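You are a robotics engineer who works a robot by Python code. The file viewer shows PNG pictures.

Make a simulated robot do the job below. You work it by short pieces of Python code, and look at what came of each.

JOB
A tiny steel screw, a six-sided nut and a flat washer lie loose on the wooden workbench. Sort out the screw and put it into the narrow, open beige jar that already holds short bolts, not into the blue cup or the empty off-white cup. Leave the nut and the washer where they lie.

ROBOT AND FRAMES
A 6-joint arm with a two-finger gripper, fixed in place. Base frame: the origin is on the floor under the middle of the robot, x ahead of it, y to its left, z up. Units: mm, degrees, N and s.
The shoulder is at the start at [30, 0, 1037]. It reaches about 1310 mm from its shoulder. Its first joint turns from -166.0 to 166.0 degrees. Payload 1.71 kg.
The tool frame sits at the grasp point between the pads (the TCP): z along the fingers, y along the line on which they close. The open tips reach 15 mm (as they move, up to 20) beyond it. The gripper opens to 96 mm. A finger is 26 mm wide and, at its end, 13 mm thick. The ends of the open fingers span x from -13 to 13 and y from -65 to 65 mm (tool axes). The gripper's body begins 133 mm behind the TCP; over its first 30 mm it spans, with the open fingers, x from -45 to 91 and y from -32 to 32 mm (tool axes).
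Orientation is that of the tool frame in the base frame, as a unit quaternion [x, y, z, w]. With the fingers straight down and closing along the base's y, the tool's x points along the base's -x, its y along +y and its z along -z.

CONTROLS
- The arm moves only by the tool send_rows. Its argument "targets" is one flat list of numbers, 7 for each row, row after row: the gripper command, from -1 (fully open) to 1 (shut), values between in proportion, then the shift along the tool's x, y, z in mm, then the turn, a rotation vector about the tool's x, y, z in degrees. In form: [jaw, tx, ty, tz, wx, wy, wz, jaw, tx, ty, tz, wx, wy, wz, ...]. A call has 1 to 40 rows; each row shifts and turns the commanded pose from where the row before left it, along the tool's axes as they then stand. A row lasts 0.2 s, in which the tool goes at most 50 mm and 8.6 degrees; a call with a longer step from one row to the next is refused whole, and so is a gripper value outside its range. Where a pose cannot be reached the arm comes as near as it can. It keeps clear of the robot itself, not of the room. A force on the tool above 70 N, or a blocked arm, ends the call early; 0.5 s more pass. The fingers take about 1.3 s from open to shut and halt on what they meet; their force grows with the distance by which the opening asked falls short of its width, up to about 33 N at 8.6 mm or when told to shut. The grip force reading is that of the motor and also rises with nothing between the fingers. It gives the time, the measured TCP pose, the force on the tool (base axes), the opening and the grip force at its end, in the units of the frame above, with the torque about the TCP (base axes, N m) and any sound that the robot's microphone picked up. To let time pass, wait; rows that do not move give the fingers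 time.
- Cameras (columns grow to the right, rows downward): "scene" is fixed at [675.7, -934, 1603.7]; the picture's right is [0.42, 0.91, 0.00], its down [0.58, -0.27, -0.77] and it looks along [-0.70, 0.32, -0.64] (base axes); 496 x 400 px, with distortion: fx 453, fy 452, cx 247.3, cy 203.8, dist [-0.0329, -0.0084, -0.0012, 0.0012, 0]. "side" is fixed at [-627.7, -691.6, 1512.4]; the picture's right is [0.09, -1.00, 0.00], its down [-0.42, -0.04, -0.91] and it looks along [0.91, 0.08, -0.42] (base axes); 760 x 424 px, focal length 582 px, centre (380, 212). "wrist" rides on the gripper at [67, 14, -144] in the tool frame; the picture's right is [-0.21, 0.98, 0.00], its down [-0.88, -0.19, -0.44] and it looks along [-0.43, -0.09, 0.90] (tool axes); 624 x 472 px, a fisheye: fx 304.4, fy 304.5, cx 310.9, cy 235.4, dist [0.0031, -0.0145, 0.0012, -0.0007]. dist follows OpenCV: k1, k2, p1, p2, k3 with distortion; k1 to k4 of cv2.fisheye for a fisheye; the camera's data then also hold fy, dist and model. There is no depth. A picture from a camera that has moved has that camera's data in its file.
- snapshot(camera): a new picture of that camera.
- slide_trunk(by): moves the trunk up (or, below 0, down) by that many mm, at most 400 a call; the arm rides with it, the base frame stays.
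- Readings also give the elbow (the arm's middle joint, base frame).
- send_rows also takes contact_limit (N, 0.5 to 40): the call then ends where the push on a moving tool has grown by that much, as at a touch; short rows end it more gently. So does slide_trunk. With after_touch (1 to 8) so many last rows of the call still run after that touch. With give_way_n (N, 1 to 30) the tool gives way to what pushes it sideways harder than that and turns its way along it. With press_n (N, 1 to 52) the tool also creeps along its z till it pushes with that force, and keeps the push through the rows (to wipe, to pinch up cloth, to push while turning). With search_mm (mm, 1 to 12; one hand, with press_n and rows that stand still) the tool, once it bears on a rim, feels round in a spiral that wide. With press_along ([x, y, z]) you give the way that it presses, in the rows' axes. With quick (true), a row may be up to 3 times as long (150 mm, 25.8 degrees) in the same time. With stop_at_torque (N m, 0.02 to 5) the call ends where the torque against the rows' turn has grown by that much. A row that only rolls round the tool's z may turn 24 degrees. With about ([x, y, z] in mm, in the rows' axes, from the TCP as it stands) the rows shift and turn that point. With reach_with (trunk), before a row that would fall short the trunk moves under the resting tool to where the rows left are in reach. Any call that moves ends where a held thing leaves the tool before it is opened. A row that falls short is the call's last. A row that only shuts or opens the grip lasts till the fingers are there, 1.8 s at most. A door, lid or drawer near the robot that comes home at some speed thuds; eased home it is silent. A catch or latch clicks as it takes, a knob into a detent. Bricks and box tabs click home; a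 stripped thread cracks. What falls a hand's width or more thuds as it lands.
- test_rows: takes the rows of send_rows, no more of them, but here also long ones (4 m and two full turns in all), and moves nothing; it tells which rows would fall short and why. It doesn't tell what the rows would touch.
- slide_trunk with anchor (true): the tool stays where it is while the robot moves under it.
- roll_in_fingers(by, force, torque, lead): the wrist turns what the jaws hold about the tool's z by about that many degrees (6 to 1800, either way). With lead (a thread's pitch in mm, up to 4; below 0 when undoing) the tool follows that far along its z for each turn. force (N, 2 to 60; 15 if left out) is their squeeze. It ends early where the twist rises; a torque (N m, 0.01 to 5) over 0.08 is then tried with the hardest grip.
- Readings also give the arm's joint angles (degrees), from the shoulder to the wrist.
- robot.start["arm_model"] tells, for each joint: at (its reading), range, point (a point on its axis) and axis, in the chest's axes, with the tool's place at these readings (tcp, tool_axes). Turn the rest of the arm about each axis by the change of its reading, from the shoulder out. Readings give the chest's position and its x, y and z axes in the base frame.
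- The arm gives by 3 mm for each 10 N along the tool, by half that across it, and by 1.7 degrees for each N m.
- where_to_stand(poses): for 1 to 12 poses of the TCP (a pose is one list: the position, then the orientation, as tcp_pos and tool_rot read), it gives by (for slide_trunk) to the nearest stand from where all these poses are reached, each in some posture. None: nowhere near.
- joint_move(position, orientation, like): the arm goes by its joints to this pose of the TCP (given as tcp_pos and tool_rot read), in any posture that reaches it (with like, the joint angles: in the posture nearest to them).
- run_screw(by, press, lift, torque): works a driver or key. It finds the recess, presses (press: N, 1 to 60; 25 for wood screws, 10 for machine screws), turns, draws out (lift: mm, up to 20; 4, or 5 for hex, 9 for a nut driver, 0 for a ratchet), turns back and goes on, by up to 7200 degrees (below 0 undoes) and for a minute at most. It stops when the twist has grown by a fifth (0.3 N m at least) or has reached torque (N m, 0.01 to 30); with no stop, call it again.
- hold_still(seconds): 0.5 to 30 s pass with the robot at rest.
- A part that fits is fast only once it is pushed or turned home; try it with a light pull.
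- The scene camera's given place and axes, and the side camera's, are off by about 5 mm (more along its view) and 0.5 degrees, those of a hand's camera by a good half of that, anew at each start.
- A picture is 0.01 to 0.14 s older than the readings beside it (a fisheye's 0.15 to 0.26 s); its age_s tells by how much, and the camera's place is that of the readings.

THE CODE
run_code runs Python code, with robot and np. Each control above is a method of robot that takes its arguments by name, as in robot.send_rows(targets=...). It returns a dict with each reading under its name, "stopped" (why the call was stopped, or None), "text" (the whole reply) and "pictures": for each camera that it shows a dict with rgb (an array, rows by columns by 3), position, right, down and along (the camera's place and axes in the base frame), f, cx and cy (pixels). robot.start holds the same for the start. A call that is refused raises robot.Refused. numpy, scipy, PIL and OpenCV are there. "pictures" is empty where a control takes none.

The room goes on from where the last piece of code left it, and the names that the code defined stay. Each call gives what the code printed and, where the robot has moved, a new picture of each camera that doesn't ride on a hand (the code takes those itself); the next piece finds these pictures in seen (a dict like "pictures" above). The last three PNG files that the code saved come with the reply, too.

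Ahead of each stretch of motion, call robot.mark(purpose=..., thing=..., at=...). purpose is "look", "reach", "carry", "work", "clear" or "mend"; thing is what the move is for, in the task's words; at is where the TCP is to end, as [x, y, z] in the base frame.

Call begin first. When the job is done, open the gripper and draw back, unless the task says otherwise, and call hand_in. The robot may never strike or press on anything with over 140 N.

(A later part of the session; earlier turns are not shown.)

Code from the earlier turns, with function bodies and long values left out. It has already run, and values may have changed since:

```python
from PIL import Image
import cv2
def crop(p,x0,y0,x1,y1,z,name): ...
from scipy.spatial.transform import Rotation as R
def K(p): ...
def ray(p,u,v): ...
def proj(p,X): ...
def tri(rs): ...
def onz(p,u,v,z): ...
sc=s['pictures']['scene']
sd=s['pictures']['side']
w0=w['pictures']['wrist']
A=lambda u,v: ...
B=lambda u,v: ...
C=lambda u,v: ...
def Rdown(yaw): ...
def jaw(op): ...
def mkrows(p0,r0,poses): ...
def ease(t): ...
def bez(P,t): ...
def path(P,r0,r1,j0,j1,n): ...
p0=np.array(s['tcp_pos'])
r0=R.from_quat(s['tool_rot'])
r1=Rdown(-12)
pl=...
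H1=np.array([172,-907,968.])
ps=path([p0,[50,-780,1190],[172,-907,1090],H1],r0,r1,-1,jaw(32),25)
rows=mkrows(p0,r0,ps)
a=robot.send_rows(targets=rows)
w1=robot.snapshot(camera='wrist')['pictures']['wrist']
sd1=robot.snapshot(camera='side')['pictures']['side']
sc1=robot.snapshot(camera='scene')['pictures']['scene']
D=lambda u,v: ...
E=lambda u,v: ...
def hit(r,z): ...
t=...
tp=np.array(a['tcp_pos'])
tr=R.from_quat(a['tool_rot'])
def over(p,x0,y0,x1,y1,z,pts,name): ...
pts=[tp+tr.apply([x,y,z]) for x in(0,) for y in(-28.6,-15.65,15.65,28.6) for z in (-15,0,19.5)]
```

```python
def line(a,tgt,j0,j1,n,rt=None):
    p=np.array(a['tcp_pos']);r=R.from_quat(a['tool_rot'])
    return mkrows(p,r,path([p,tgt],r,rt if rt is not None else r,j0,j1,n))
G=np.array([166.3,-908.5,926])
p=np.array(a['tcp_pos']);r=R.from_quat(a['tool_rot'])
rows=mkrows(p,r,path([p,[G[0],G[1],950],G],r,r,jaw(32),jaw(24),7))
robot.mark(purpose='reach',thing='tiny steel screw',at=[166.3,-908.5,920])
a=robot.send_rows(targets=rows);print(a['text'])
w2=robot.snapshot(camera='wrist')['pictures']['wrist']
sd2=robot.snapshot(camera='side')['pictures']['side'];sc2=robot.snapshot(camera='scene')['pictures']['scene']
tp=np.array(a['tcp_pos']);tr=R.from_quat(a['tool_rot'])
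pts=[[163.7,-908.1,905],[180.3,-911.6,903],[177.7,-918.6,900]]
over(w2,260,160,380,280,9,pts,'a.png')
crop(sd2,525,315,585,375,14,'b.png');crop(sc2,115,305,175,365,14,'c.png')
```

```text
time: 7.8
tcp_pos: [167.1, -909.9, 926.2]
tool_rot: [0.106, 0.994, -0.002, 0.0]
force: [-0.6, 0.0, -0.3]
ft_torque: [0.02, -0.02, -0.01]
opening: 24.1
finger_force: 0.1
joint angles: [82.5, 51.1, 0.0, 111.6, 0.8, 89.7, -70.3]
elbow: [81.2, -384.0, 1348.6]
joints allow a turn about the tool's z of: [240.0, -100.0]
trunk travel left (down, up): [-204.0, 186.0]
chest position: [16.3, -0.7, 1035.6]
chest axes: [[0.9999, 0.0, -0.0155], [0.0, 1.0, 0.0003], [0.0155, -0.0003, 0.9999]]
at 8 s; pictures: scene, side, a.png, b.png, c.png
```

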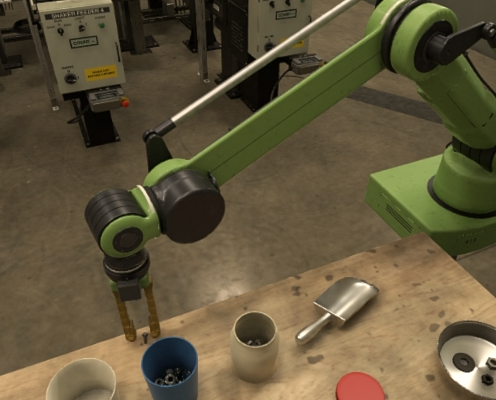

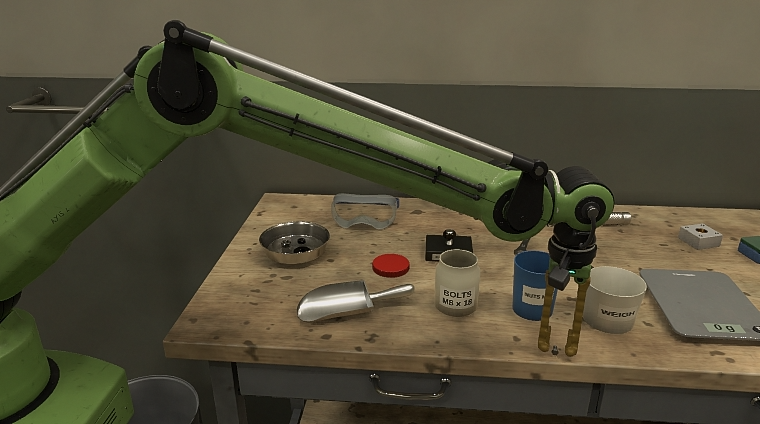

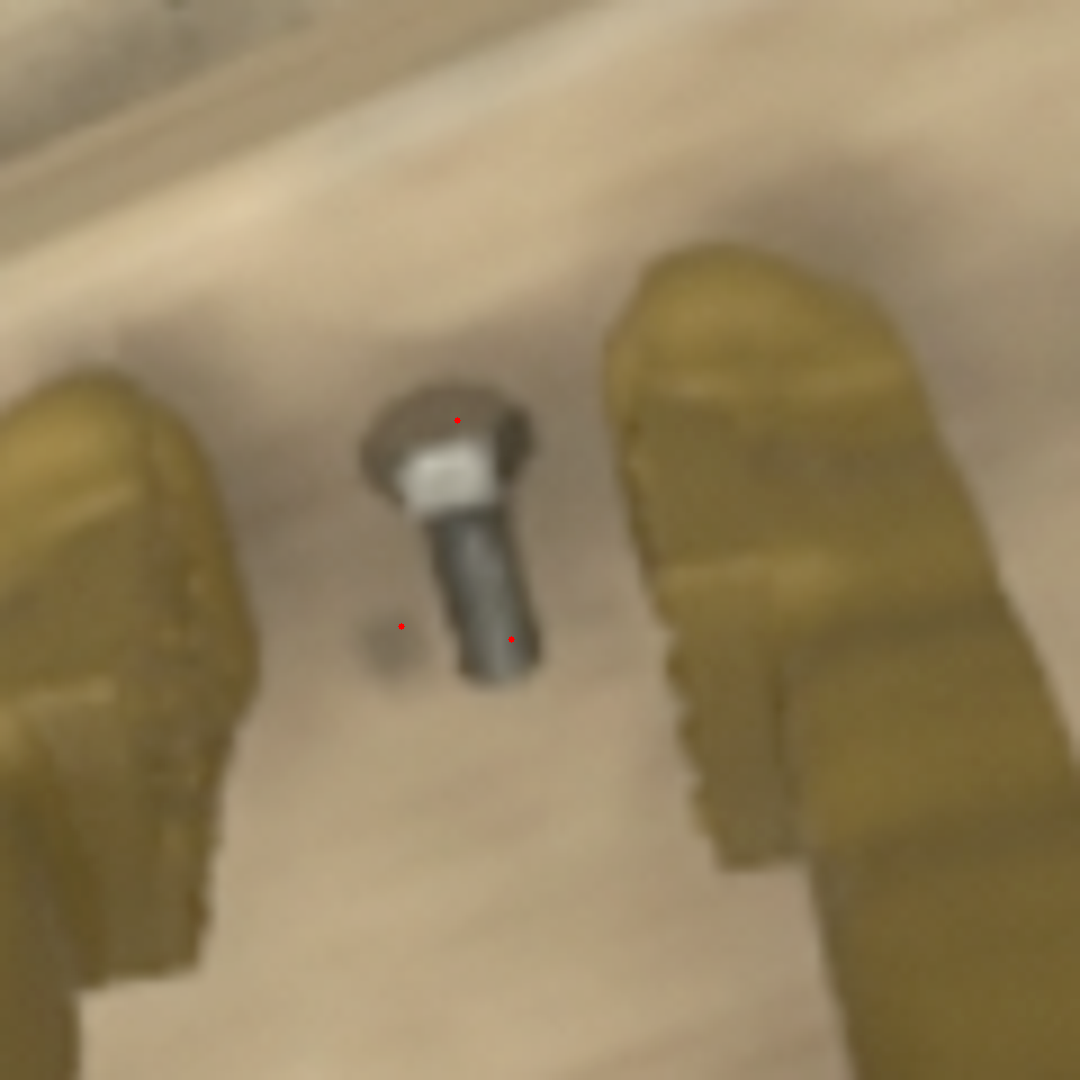

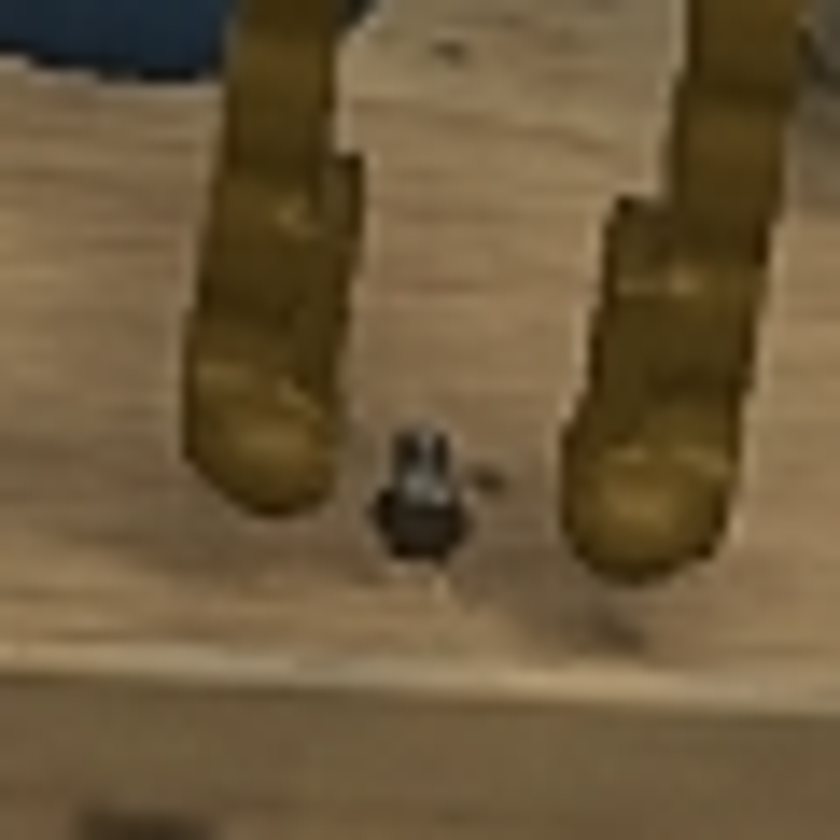

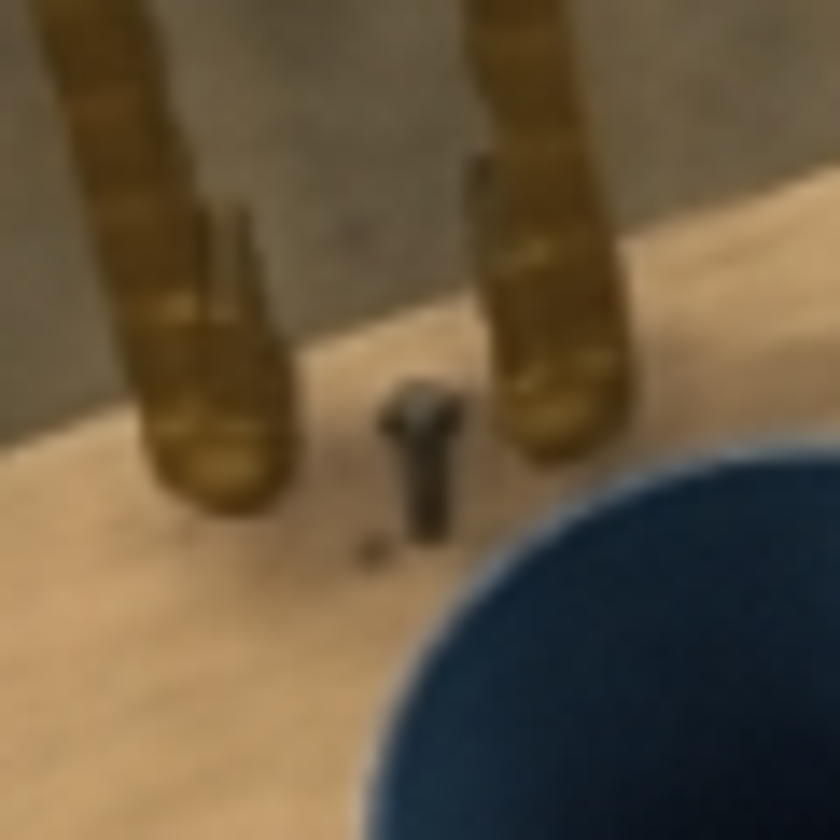

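```python
F=lambda u,v:ray(w2,260+u/9-.5,160+v/9-.5)
h=hit(F(447,447),905);t=hit(F(500,665),903);print(h,t,tr.inv().apply(h-tp),tr.inv().apply(t-tp))
j=jaw(24)
rows=[j,-0.3,0.6,2,0,0,0]*2+[j,0,0,0.6,0,0,0]*14
robot.mark(purpose='reach',thing='tiny steel screw',at=[168,-908.8,920])
a=robot.send_rows(targets=rows,contact_limit=2.5);print(a['text'])
w3=robot.snapshot(camera='wrist')['pictures']['wrist']
sd2=robot.snapshot(camera='side')['pictures']['side']
crop(w3,255,160,375,280,9,'a.png');crop(sd2,525,315,585,375,14,'b.png')
```

```text
[ 165.1 -909.5  905. ] [ 181.8 -913.1  903. ] [ 2.   0.1 21.2] [-15.    0.1  23.2]
time: 9.8
tcp_pos: [167.6, -907.1, 920.4]
tool_rot: [0.106, 0.994, -0.002, 0.0]
force: [-1.1, 0.5, 0.7]
ft_torque: [0.04, -0.01, 0.0]
opening: 24.1
finger_force: 0.0
joint angles: [82.5, 51.1, 0.0, 112.4, 0.8, 89.7, -70.3]
elbow: [81.2, -384.0, 1348.6]
joints allow a turn about the tool's z of: [240.0, -100.0]
trunk travel left (down, up): [-204.0, 186.0]
chest position: [16.2, -0.5, 1035.6]
chest axes: [[0.9999, 0.0, -0.0154], [0.0, 1.0, 0.0001], [0.0154, -0.0001, 0.9999]]
stopped in row 8: the force on the tool changed by as much as was asked; the commanded pose now lies on the row's line, as far along as the tool got
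at 10 s; pictures: scene, side, a.png, b.png
```

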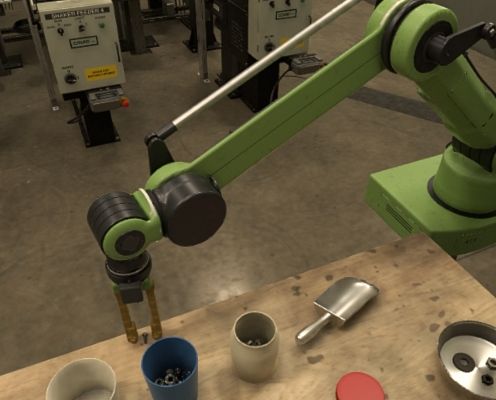

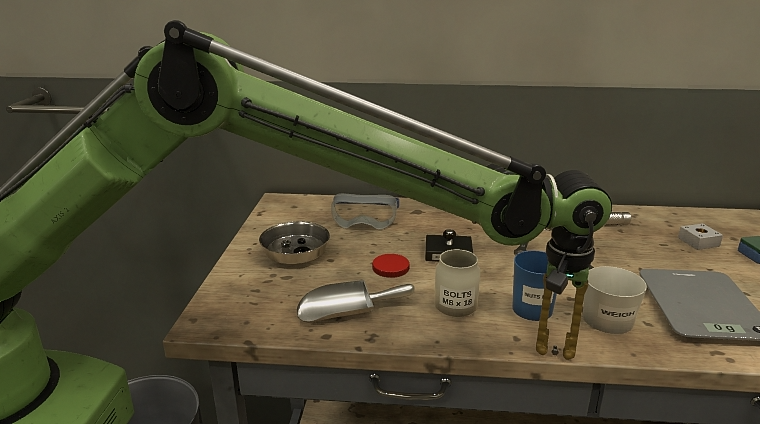

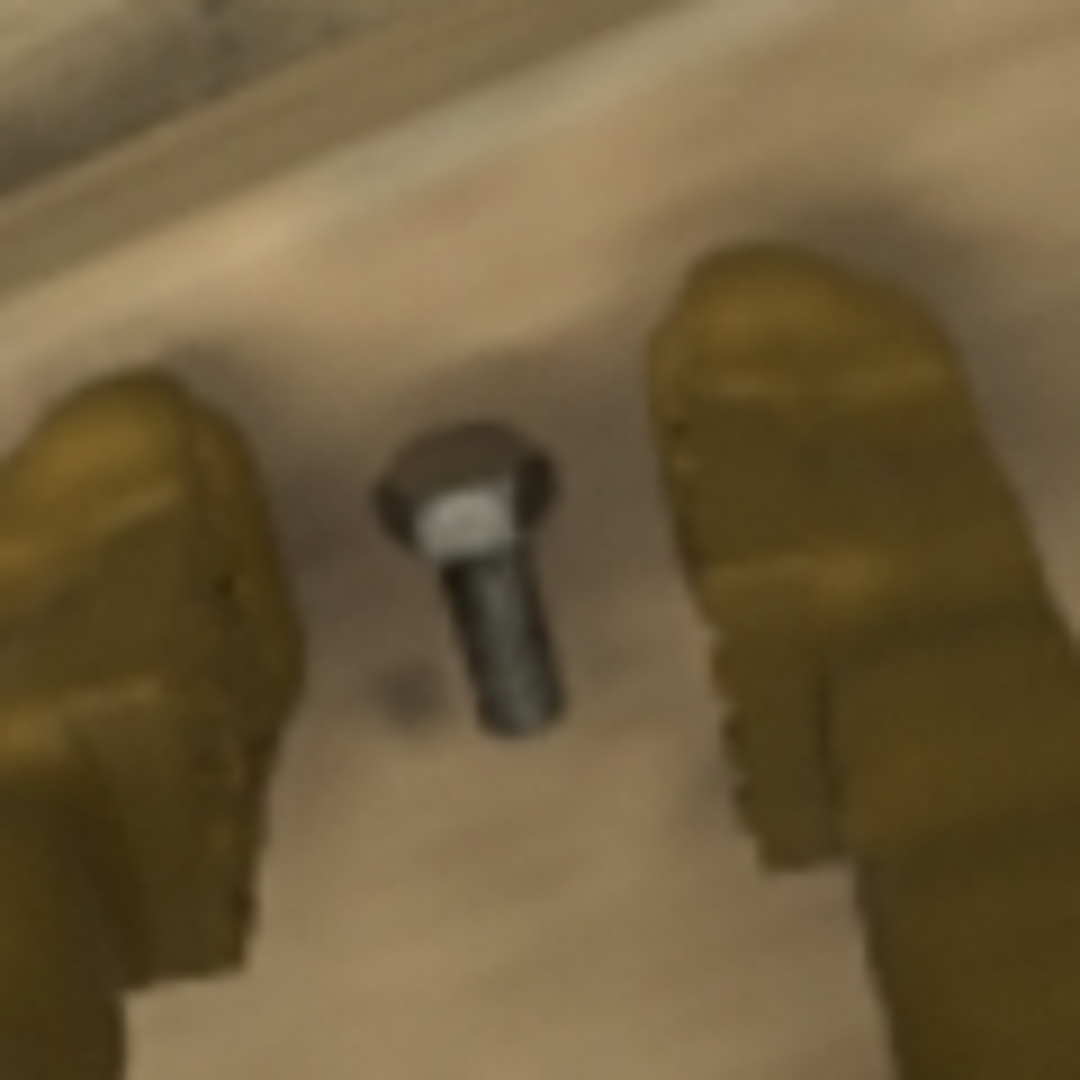

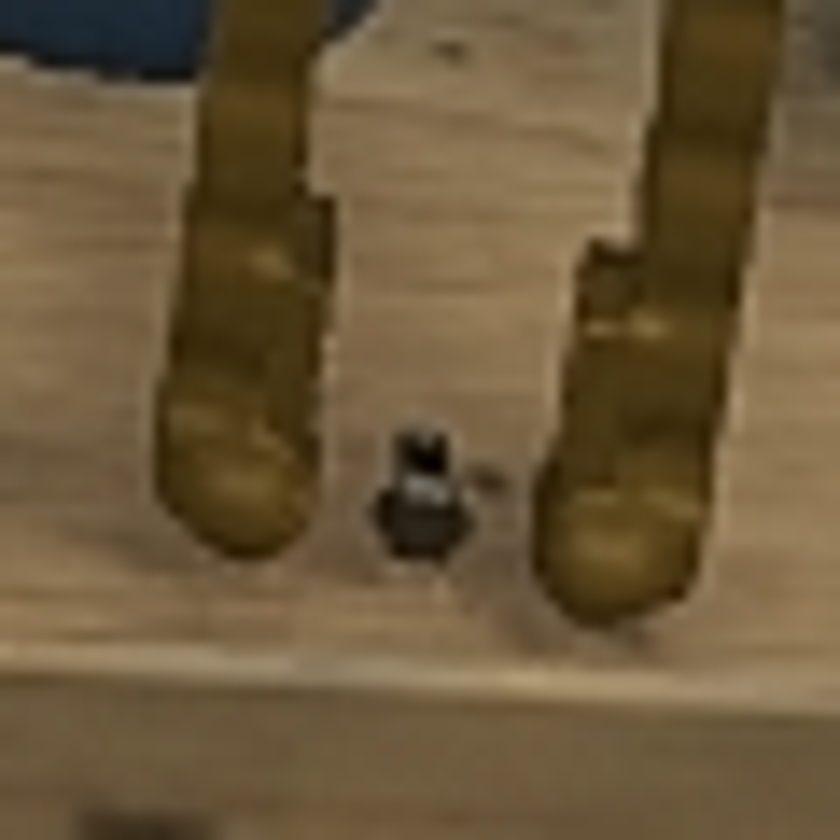

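```python
jg=jaw(3.5)
robot.mark(purpose='reach',thing='tiny steel screw',at=a['tcp_pos'])
a=robot.send_rows(targets=[jg,0,0,0,0,0,0]*2);print(a['text'])
w4=robot.snapshot(camera='wrist')['pictures']['wrist']
sd2=robot.snapshot(camera='side')['pictures']['side']
crop(w4,255,160,375,280,9,'a.png');crop(sd2,525,315,585,375,14,'b.png')
```

```text
time: 11.6
tcp_pos: [167.0, -907.6, 927.3]
tool_rot: [0.106, 0.994, -0.002, -0.001]
force: [0.0, -2.2, 18.4]
mean force: [0.05, -0.37, 6.96]
ft_torque: [-0.11, 0.03, 0.05]
opening: 0.0
finger_force: 21.5
joint angles: [82.5, 50.9, 0.0, 111.6, 0.7, 89.8, -70.3]
elbow: [82.5, -384.8, 1352.6]
joints allow a turn about the tool's z of: [240.0, -100.0]
trunk travel left (down, up): [-204.0, 186.0]
chest position: [15.9, 0.6, 1036.3]
chest axes: [[0.9999, 0.0, -0.0153], [0.0, 1.0, -0.0007], [0.0153, 0.0007, 0.9999]]
at 12 s; pictures: scene, side, a.png, b.png
```

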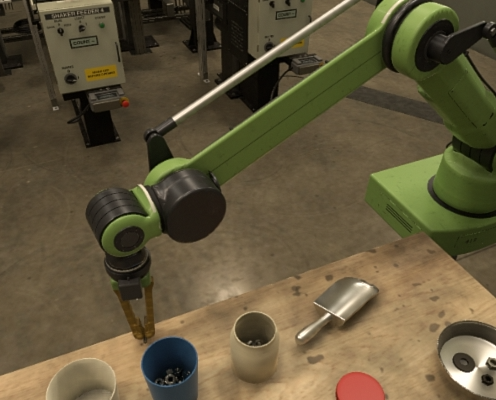

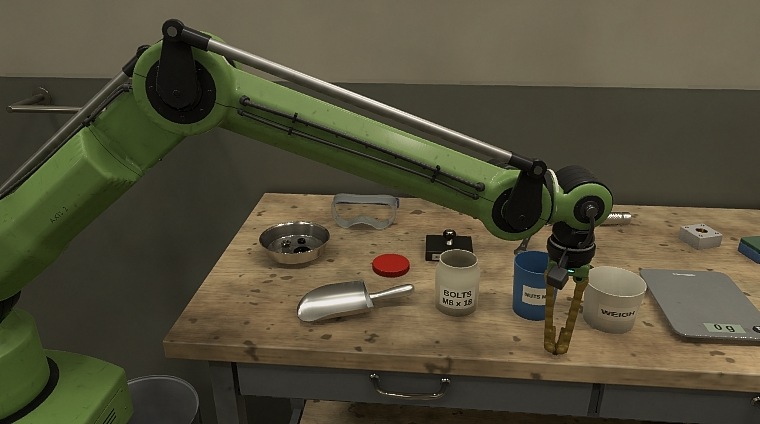

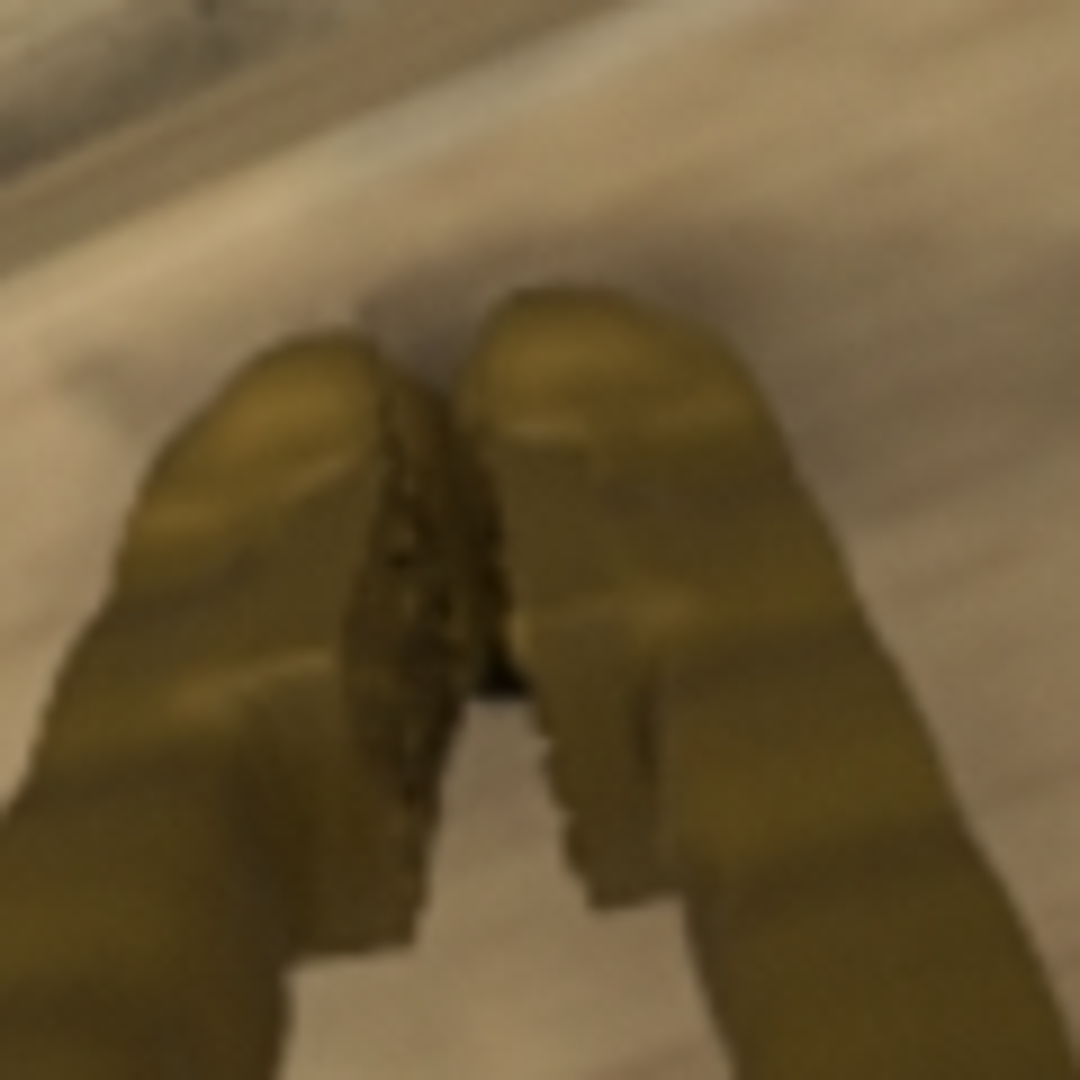

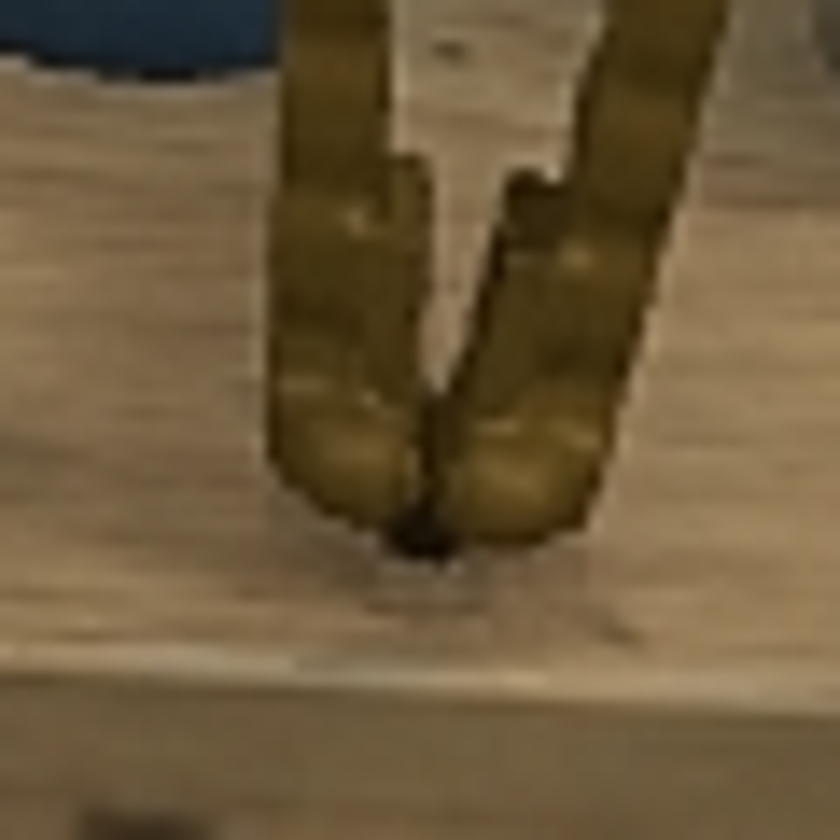

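```python
def enh(p,x0,y0,x1,y1,z,name,g=0.6):
    im=np.array(Image.fromarray(p['rgb']).crop((x0,y0,x1,y1)).resize((int((x1-x0)*z),int((y1-y0)*z)),Image.LANCZOS)).astype(float)
    im=(255*np.clip(im/np.percentile(im,99),0,1)**g).astype(np.uint8);Image.fromarray(im).save(name)
enh(sd,95,235,145,295,16,'a.png',0.8)
enh(w0,180,210,250,300,11,'b.png',0.7)
enh(w0,380,170,450,260,11,'c.png',0.7)
ax=np.array([np.cos(np.radians(-12)),np.sin(np.radians(-12)),0])
head=np.array([165.0,-907.6,905])
cp=np.array([167.6,-907.1,920.4]);cr=R.from_quat(a['tool_rot'])
rH=Rdown(-12)*R.from_euler('y',-90,degrees=True)
T=head-5*ax;T[2]=930
up=np.array([0,0,1.])
ps=[(jg,cp+4*up,cr),(jg,cp+9*up,cr),(jaw(26),cp+15*up,cr)]
n=17;dv=(cr.inv()*rH).as_rotvec()
for i in range(1,n+1):
    ps.append((jaw(26),bez([cp+15*up,cp+42*up,T+15*up,T],i/n),cr*R.from_rotvec(dv*ease(i/n))))
rows=mkrows(cp,cr,ps)
print(np.array(rows).reshape(-1,7));print([round(q[1][2]) for q in ps])
print(robot.test_rows(targets=rows+[jaw(26),20,0,0,0,0,0])['text'])
# bench edge
for uv in [(0,325),(300,170),(680,5)]: print(hit(D(*uv),900))
```

```text
[[ 0.9  0.  -0.  -4.   0.   0.   0. ]
 [ 0.9  0.  -0.  -5.   0.   0.   0. ]
 [ 0.5  0.  -0.  -6.   0.   0.   0. ]
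 [ 0.5  0.1 -0.  -4.3 -0.  -0.9  0. ]
 [ 0.5  0.2 -0.  -3.5 -0.  -2.5  0. ]
 [ 0.5  0.2 -0.1 -2.7 -0.  -4.   0. ]
 [ 0.5  0.2 -0.1 -1.9 -0.  -5.2  0. ]
 [ 0.5  0.2 -0.1 -1.3 -0.  -6.2  0. ]
 [ 0.5  0.4 -0.1 -0.7 -0.  -6.9  0. ]
 [ 0.5  0.6 -0.1 -0.3 -0.  -7.5  0. ]
 [ 0.5  0.8 -0.1  0.1 -0.  -7.8  0. ]
 [ 0.5  1.2 -0.1  0.3 -0.  -7.9  0. ]
 [ 0.5  1.5 -0.1  0.4 -0.  -7.8  0. ]
 [ 0.5  1.8 -0.1  0.4 -0.  -7.5  0. ]
 [ 0.5  2.1 -0.1  0.4 -0.  -6.9  0. ]
 [ 0.5  2.3 -0.1  0.3 -0.  -6.2  0. ]
 [ 0.5  2.5 -0.1  0.1 -0.  -5.2  0. ]
 [ 0.5  2.6 -0.   0.  -0.  -4.   0. ]
 [ 0.5  2.7 -0.  -0.1 -0.  -2.5  0. ]
 [ 0.5  2.7 -0.  -0.  -0.  -0.9  0. ]]
[924, 929, 935, 940, 943, 946, 948, 949, 949, 949, 949, 948, 946, 945, 943, 940, 938, 935, 933, 930]
every row is in reach
[ 141.5 -947.5  900. ]
[ 140.3 -912.1  900. ]
[ 140.4 -870.9  900. ]
at 12 s; pictures: scene, side, a.png, b.png, c.png
```

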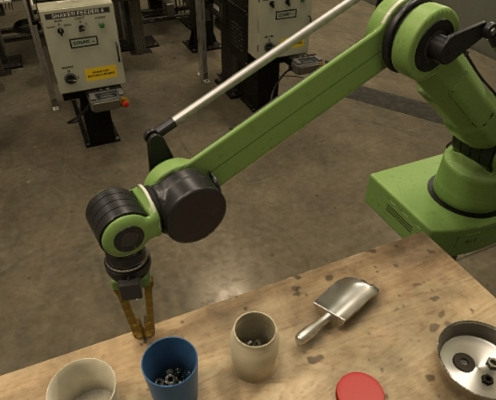

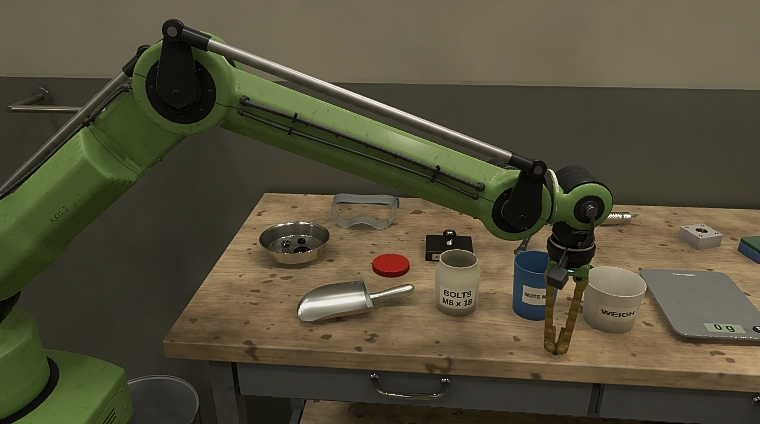

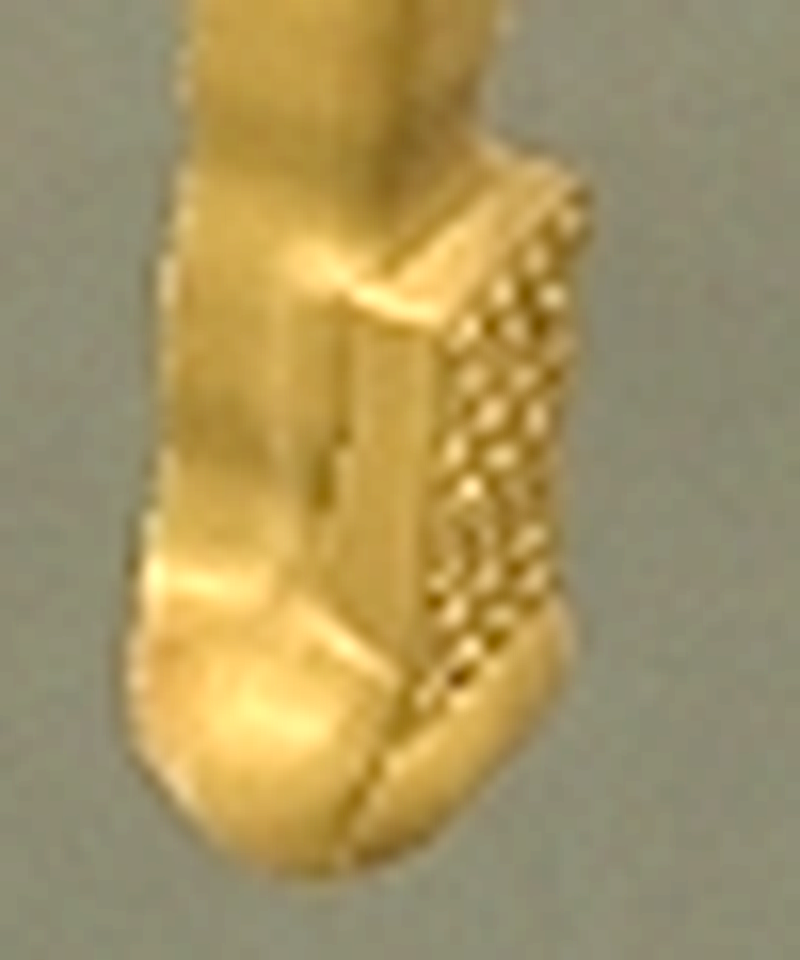

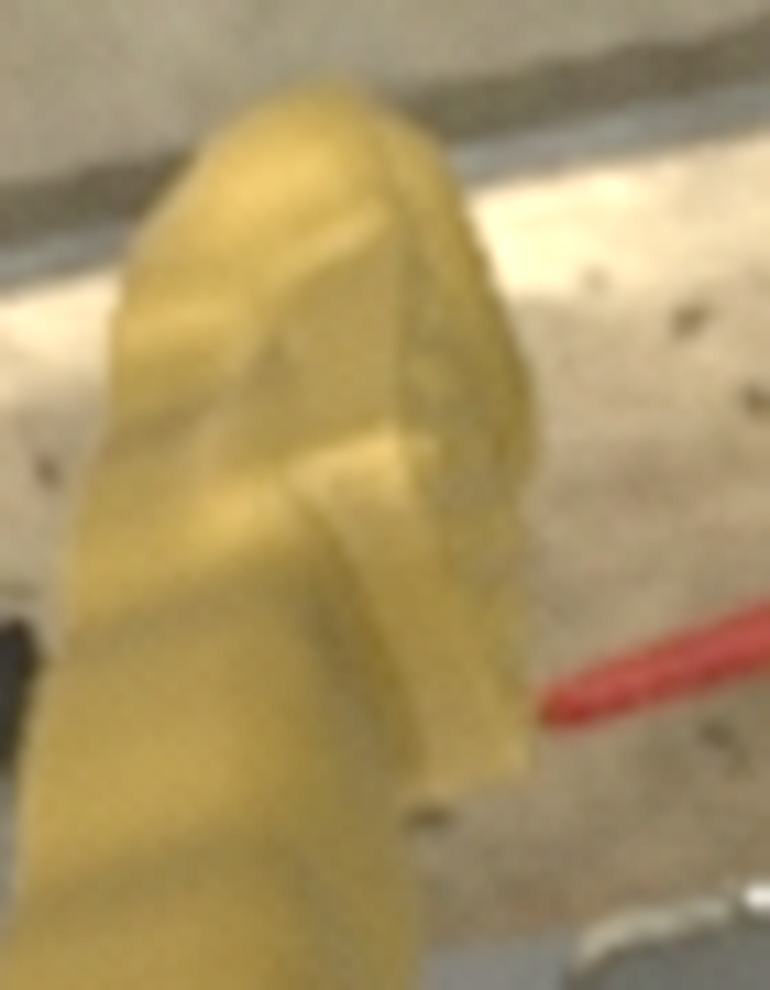

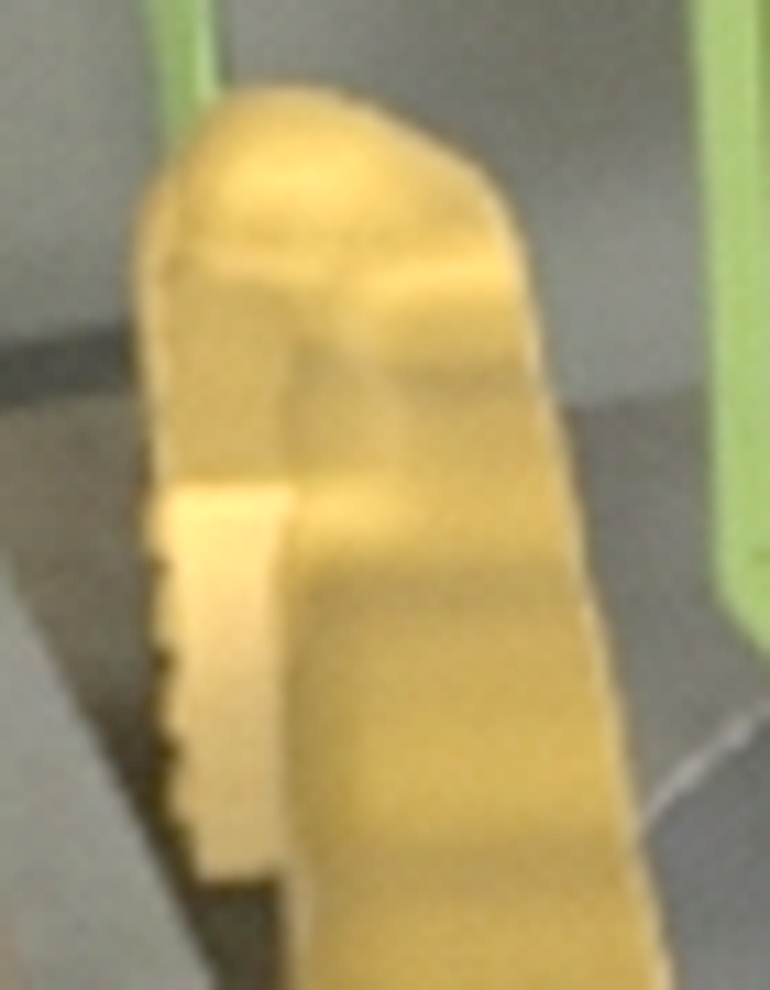

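```python
robot.mark(purpose='mend',thing='tiny steel screw',at=[167.6,-907.1,942])
a=robot.send_rows(targets=[jg,0,0,-4,0,0,0, jg,0,0,-5,0,0,0, jaw(26),0,0,-7,0,0,0, jaw(26),0,0,-6,0,0,0]);print(a['text'])
w5=robot.snapshot(camera='wrist')['pictures']['wrist']
sd2=robot.snapshot(camera='side')['pictures']['side']
crop(w5,255,150,375,270,9,'a.png');crop(sd2,525,315,585,375,14,'b.png')
```

```text
time: 12.8
tcp_pos: [167.8, -906.6, 941.3]
tool_rot: [0.106, 0.994, -0.002, -0.002]
force: [0.7, -0.4, -0.6]
ft_torque: [0.0, 0.0, -0.01]
opening: 25.8
finger_force: 0.0
joint angles: [82.4, 50.0, 0.0, 110.4, 0.6, 89.7, -70.2]
elbow: [79.4, -378.7, 1357.7]
joints allow a turn about the tool's z of: [240.0, -100.0]
trunk travel left (down, up): [-204.0, 186.0]
chest position: [16.2, -0.3, 1035.9]
chest axes: [[0.9999, 0.0, -0.0154], [0.0, 1.0, 0.0002], [0.0154, -0.0002, 0.9999]]
at 13 s; pictures: scene, side, a.png, b.png
```

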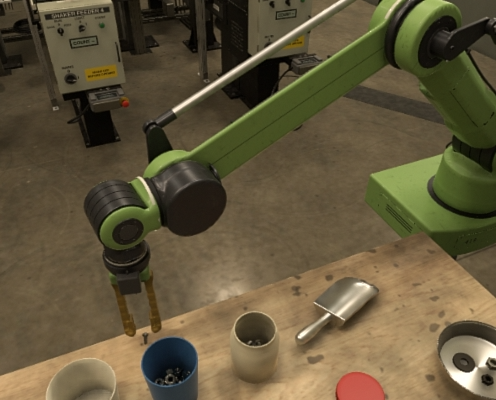

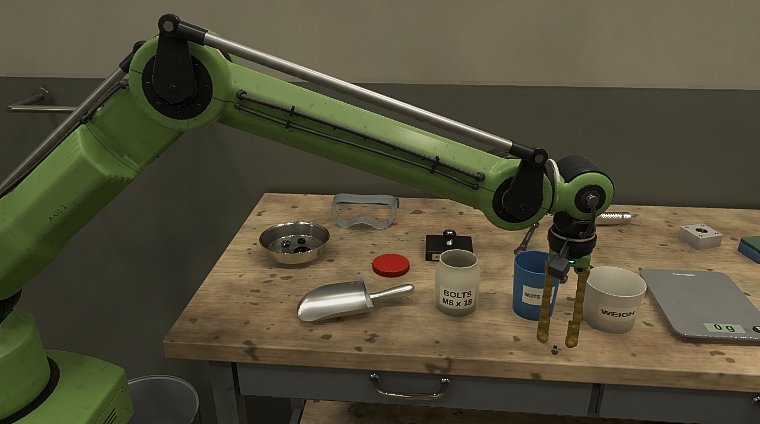

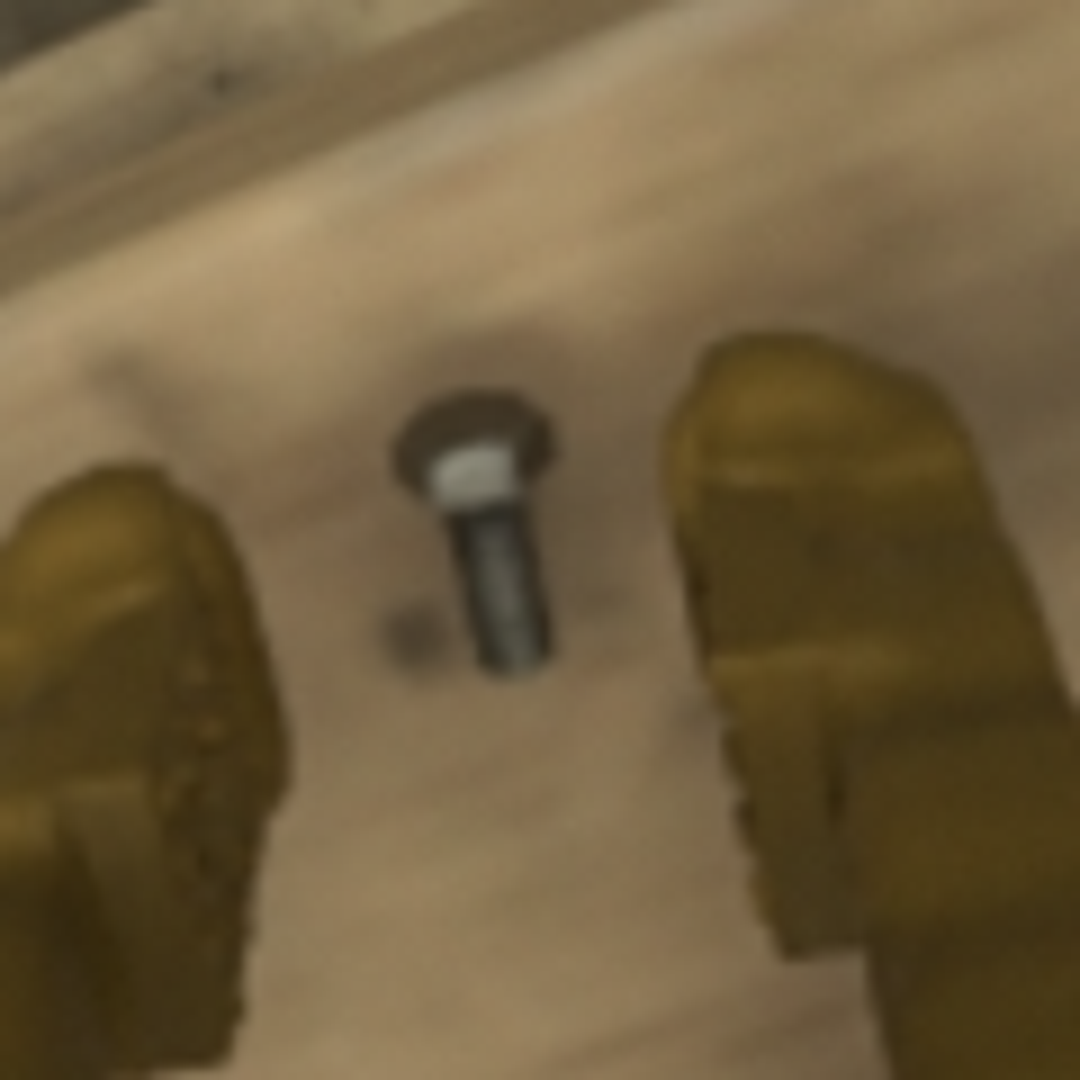

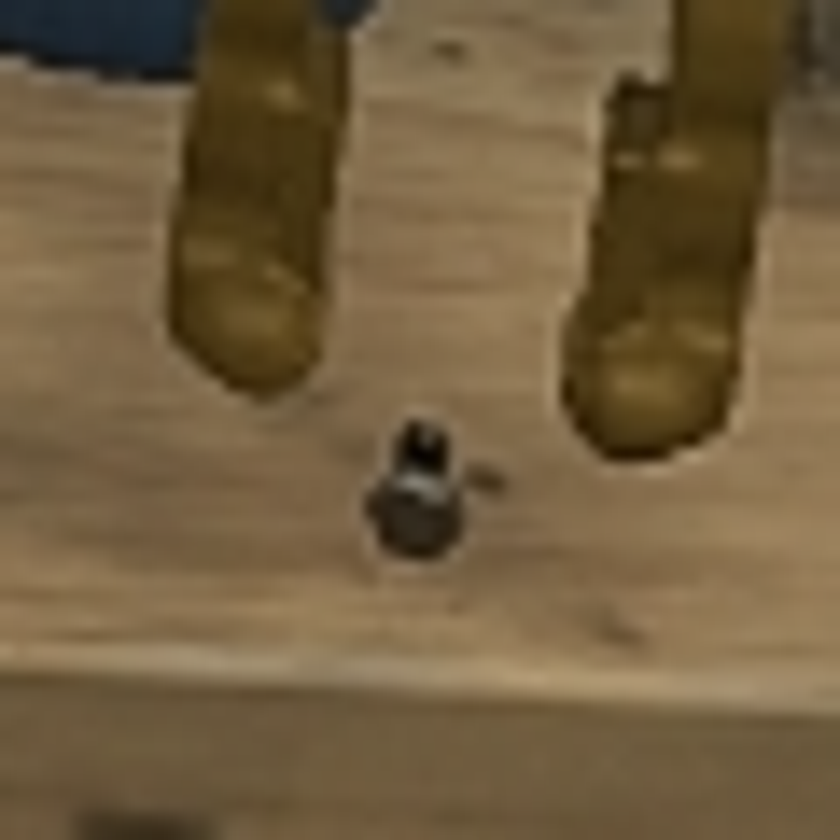

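```python
F=lambda u,v:ray(w5,255+u/9-.5,150+v/9-.5)
h=hit(F(473,450),905);t=hit(F(515,660),903);print(h,t,np.degrees(np.arctan2(*(t-h)[1::-1])))
cp=np.array(a['tcp_pos']);cr=R.from_quat(a['tool_rot'])
yaw=-13
ax=np.array([np.cos(np.radians(yaw)),np.sin(np.radians(yaw)),0])
rH=Rdown(yaw)*R.from_euler('y',-89,degrees=True)
head=np.array([165.3,-907.3,905])
T=head-6*ax;T[2]=927
n=19;dv=(cr.inv()*rH).as_rotvec();ps=[]
for i in range(1,n+1):
    ps.append((jaw(26),bez([cp,cp+3*up,T+14*up,T],i/n),cr*R.from_rotvec(dv*ease(i/n))))
# lowest point of the bulbs on the way
print([round(min((q[1]+q[2].apply([x,0,11.7]))[2] for x in(-8,8))-8.3) for q in ps])
rows=mkrows(cp,cr,ps)
t=robot.test_rows(targets=rows)['text'];print(t);assert 'every row' in t
robot.mark(purpose='mend',thing='tiny steel screw',at=[float(T[0]),float(T[1]),913])
a=robot.send_rows(targets=rows);print(a['text'])
w6=robot.snapshot(camera='wrist')['pictures']['wrist']
sd2=robot.snapshot(camera='side')['pictures']['side'];sc2=robot.snapshot(camera='scene')['pictures']['scene']
crop(w6,230,140,400,310,6,'a.png');crop(sd2,520,315,590,385,12,'b.png');crop(sc2,110,295,180,365,12,'c.png')
```

```text
[ 162.6 -907.7  905. ] [ 179.3 -911.9  903. ] -14.229625627744168
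[922, 922, 921, 921, 921, 920, 919, 919, 918, 918, 918, 917, 917, 917, 916, 915, 914, 912, 910]
every row is in reach
time: 16.9
tcp_pos: [158.4, -906.5, 928.3]
tool_rot: [0.083, 0.71, -0.078, 0.695]
force: [-0.5, 0.6, -1.1]
ft_torque: [0.02, -0.01, 0.02]
opening: 25.8
finger_force: 0.0
joint angles: [98.8, 62.5, 0.0, 136.6, 89.6, 85.6, -89.5]
elbow: [-36.7, -434.1, 1266.1]
joints allow a turn about the tool's z of: [260.0, -80.0]
trunk travel left (down, up): [-204.0, 186.0]
chest position: [15.9, -0.4, 1035.9]
chest axes: [[0.9999, 0.0001, -0.0151], [-0.0001, 1.0, 0.0002], [0.0151, -0.0002, 0.9999]]
at 17 s; pictures: scene, side, a.png, b.png, c.png
```

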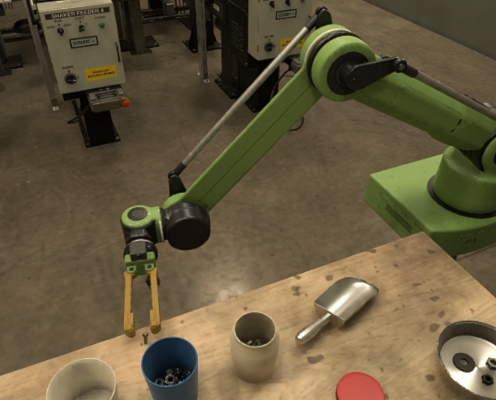

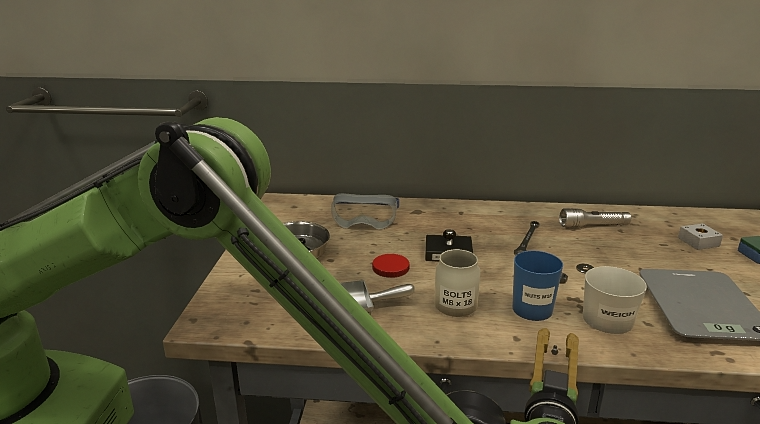

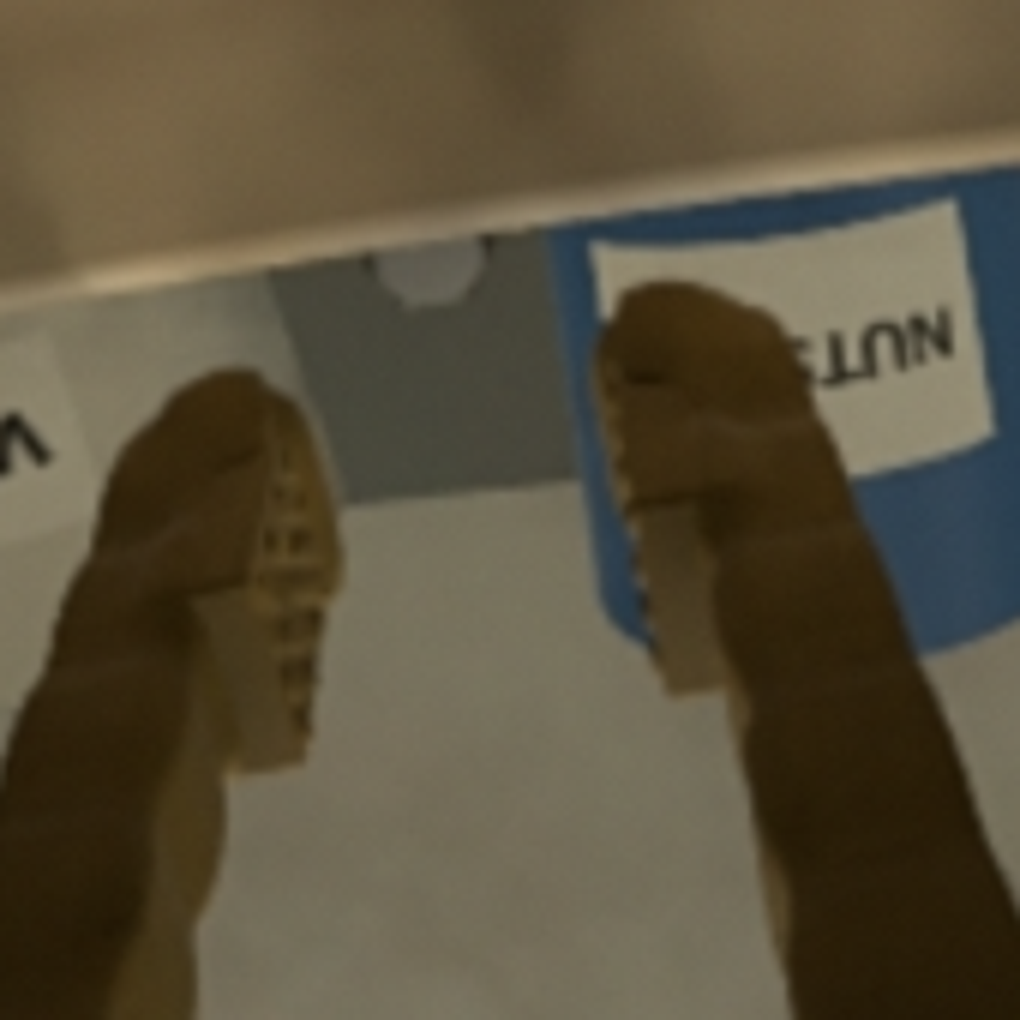

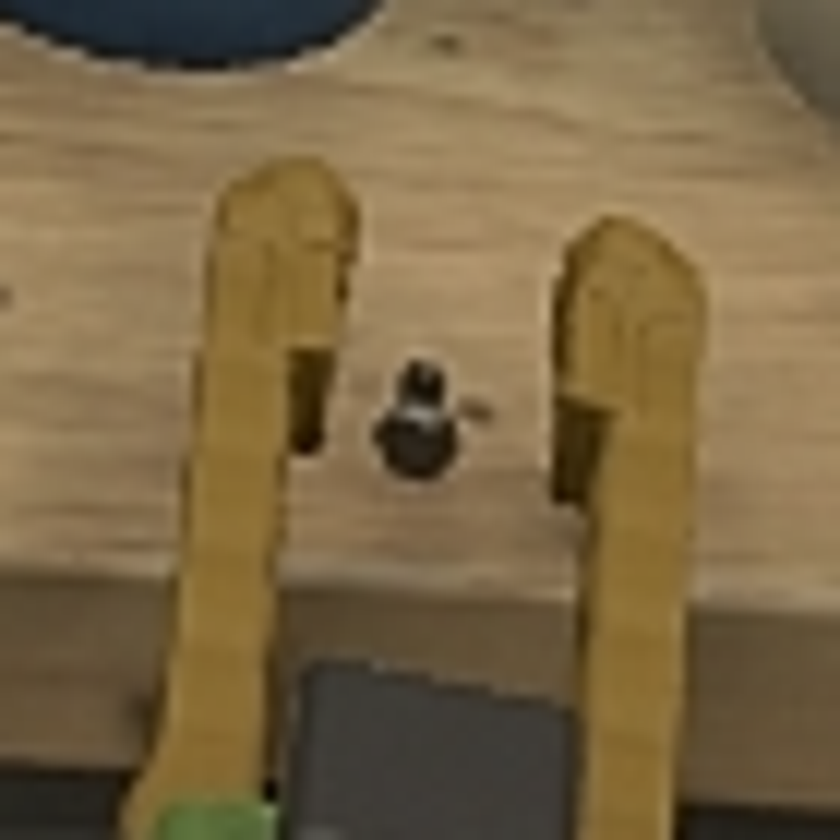

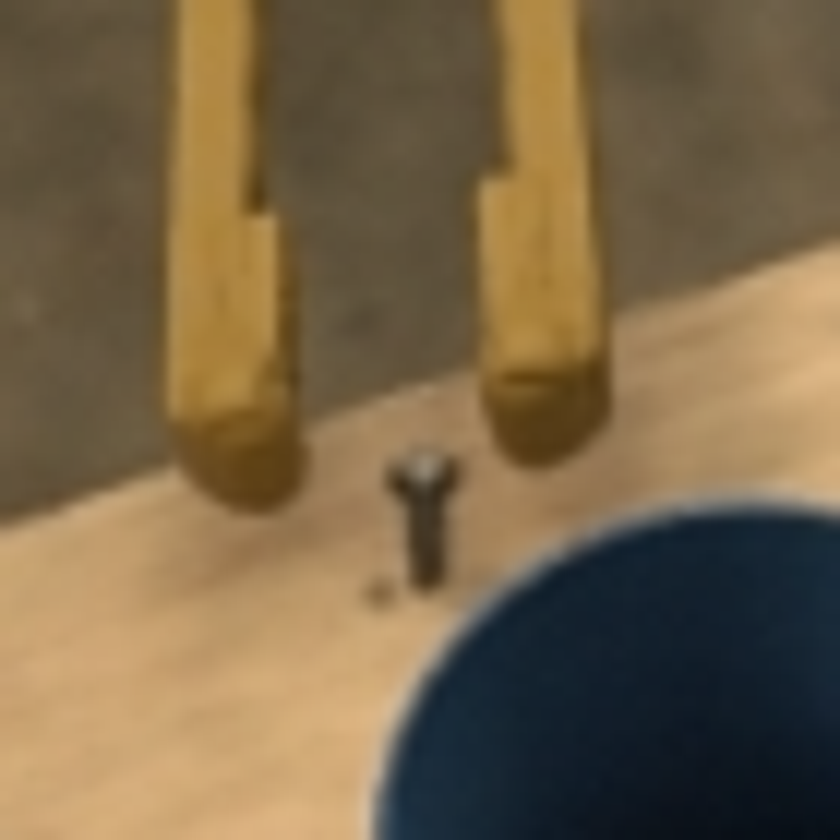

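```python
tr=R.from_quat(a['tool_rot']);print(np.round(tr.as_matrix(),3).tolist())
dn=tr.inv().apply([0,0,-1.]);j=jaw(26)
rows=[]
for st,dy in [(3,.3),(4,.3),(3,.2),(2,0)]+[(0.6,0)]*14: rows+=[j,*(dn*st+np.array([0,dy,0])).tolist(),0,0,0]
robot.mark(purpose='reach',thing='tiny steel screw',at=[158.6,-905.8,913])
a=robot.send_rows(targets=rows,contact_limit=3);print(a['text'])
def look():
    global w6,sd2,sc2
    w6=robot.snapshot(camera='wrist')['pictures']['wrist']
    sd2=robot.snapshot(camera='side')['pictures']['side'];sc2=robot.snapshot(camera='scene')['pictures']['scene']
    enh(w6,250,160,380,290,8,'a.png',0.8);crop(sd2,520,315,590,385,12,'b.png');crop(sc2,110,295,180,365,12,'c.png')
look()
```

```text
[[-0.02, 0.226, 0.974], [0.009, 0.974, -0.226], [-1.0, 0.005, -0.022]]
time: 19.3
tcp_pos: [158.6, -905.7, 914.6]
tool_rot: [0.084, 0.71, -0.078, 0.695]
force: [-0.7, 0.0, -0.1]
ft_torque: [0.03, 0.03, 0.01]
opening: 25.8
finger_force: 0.0
joint angles: [98.7, 63.6, 0.0, 137.6, 89.5, 85.6, -89.5]
elbow: [-37.6, -440.8, 1257.8]
joints allow a turn about the tool's z of: [260.0, -80.0]
trunk travel left (down, up): [-204.0, 186.0]
chest position: [16.0, -0.3, 1035.9]
chest axes: [[0.9999, -0.0001, -0.0152], [0.0001, 1.0, 0.0002], [0.0152, -0.0002, 0.9999]]
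stopped in row 9: the force on the tool changed by as much as was asked; the commanded pose now lies on the row's line, as far along as the tool got
at 19 s; pictures: scene, side, a.png, b.png, c.png
```

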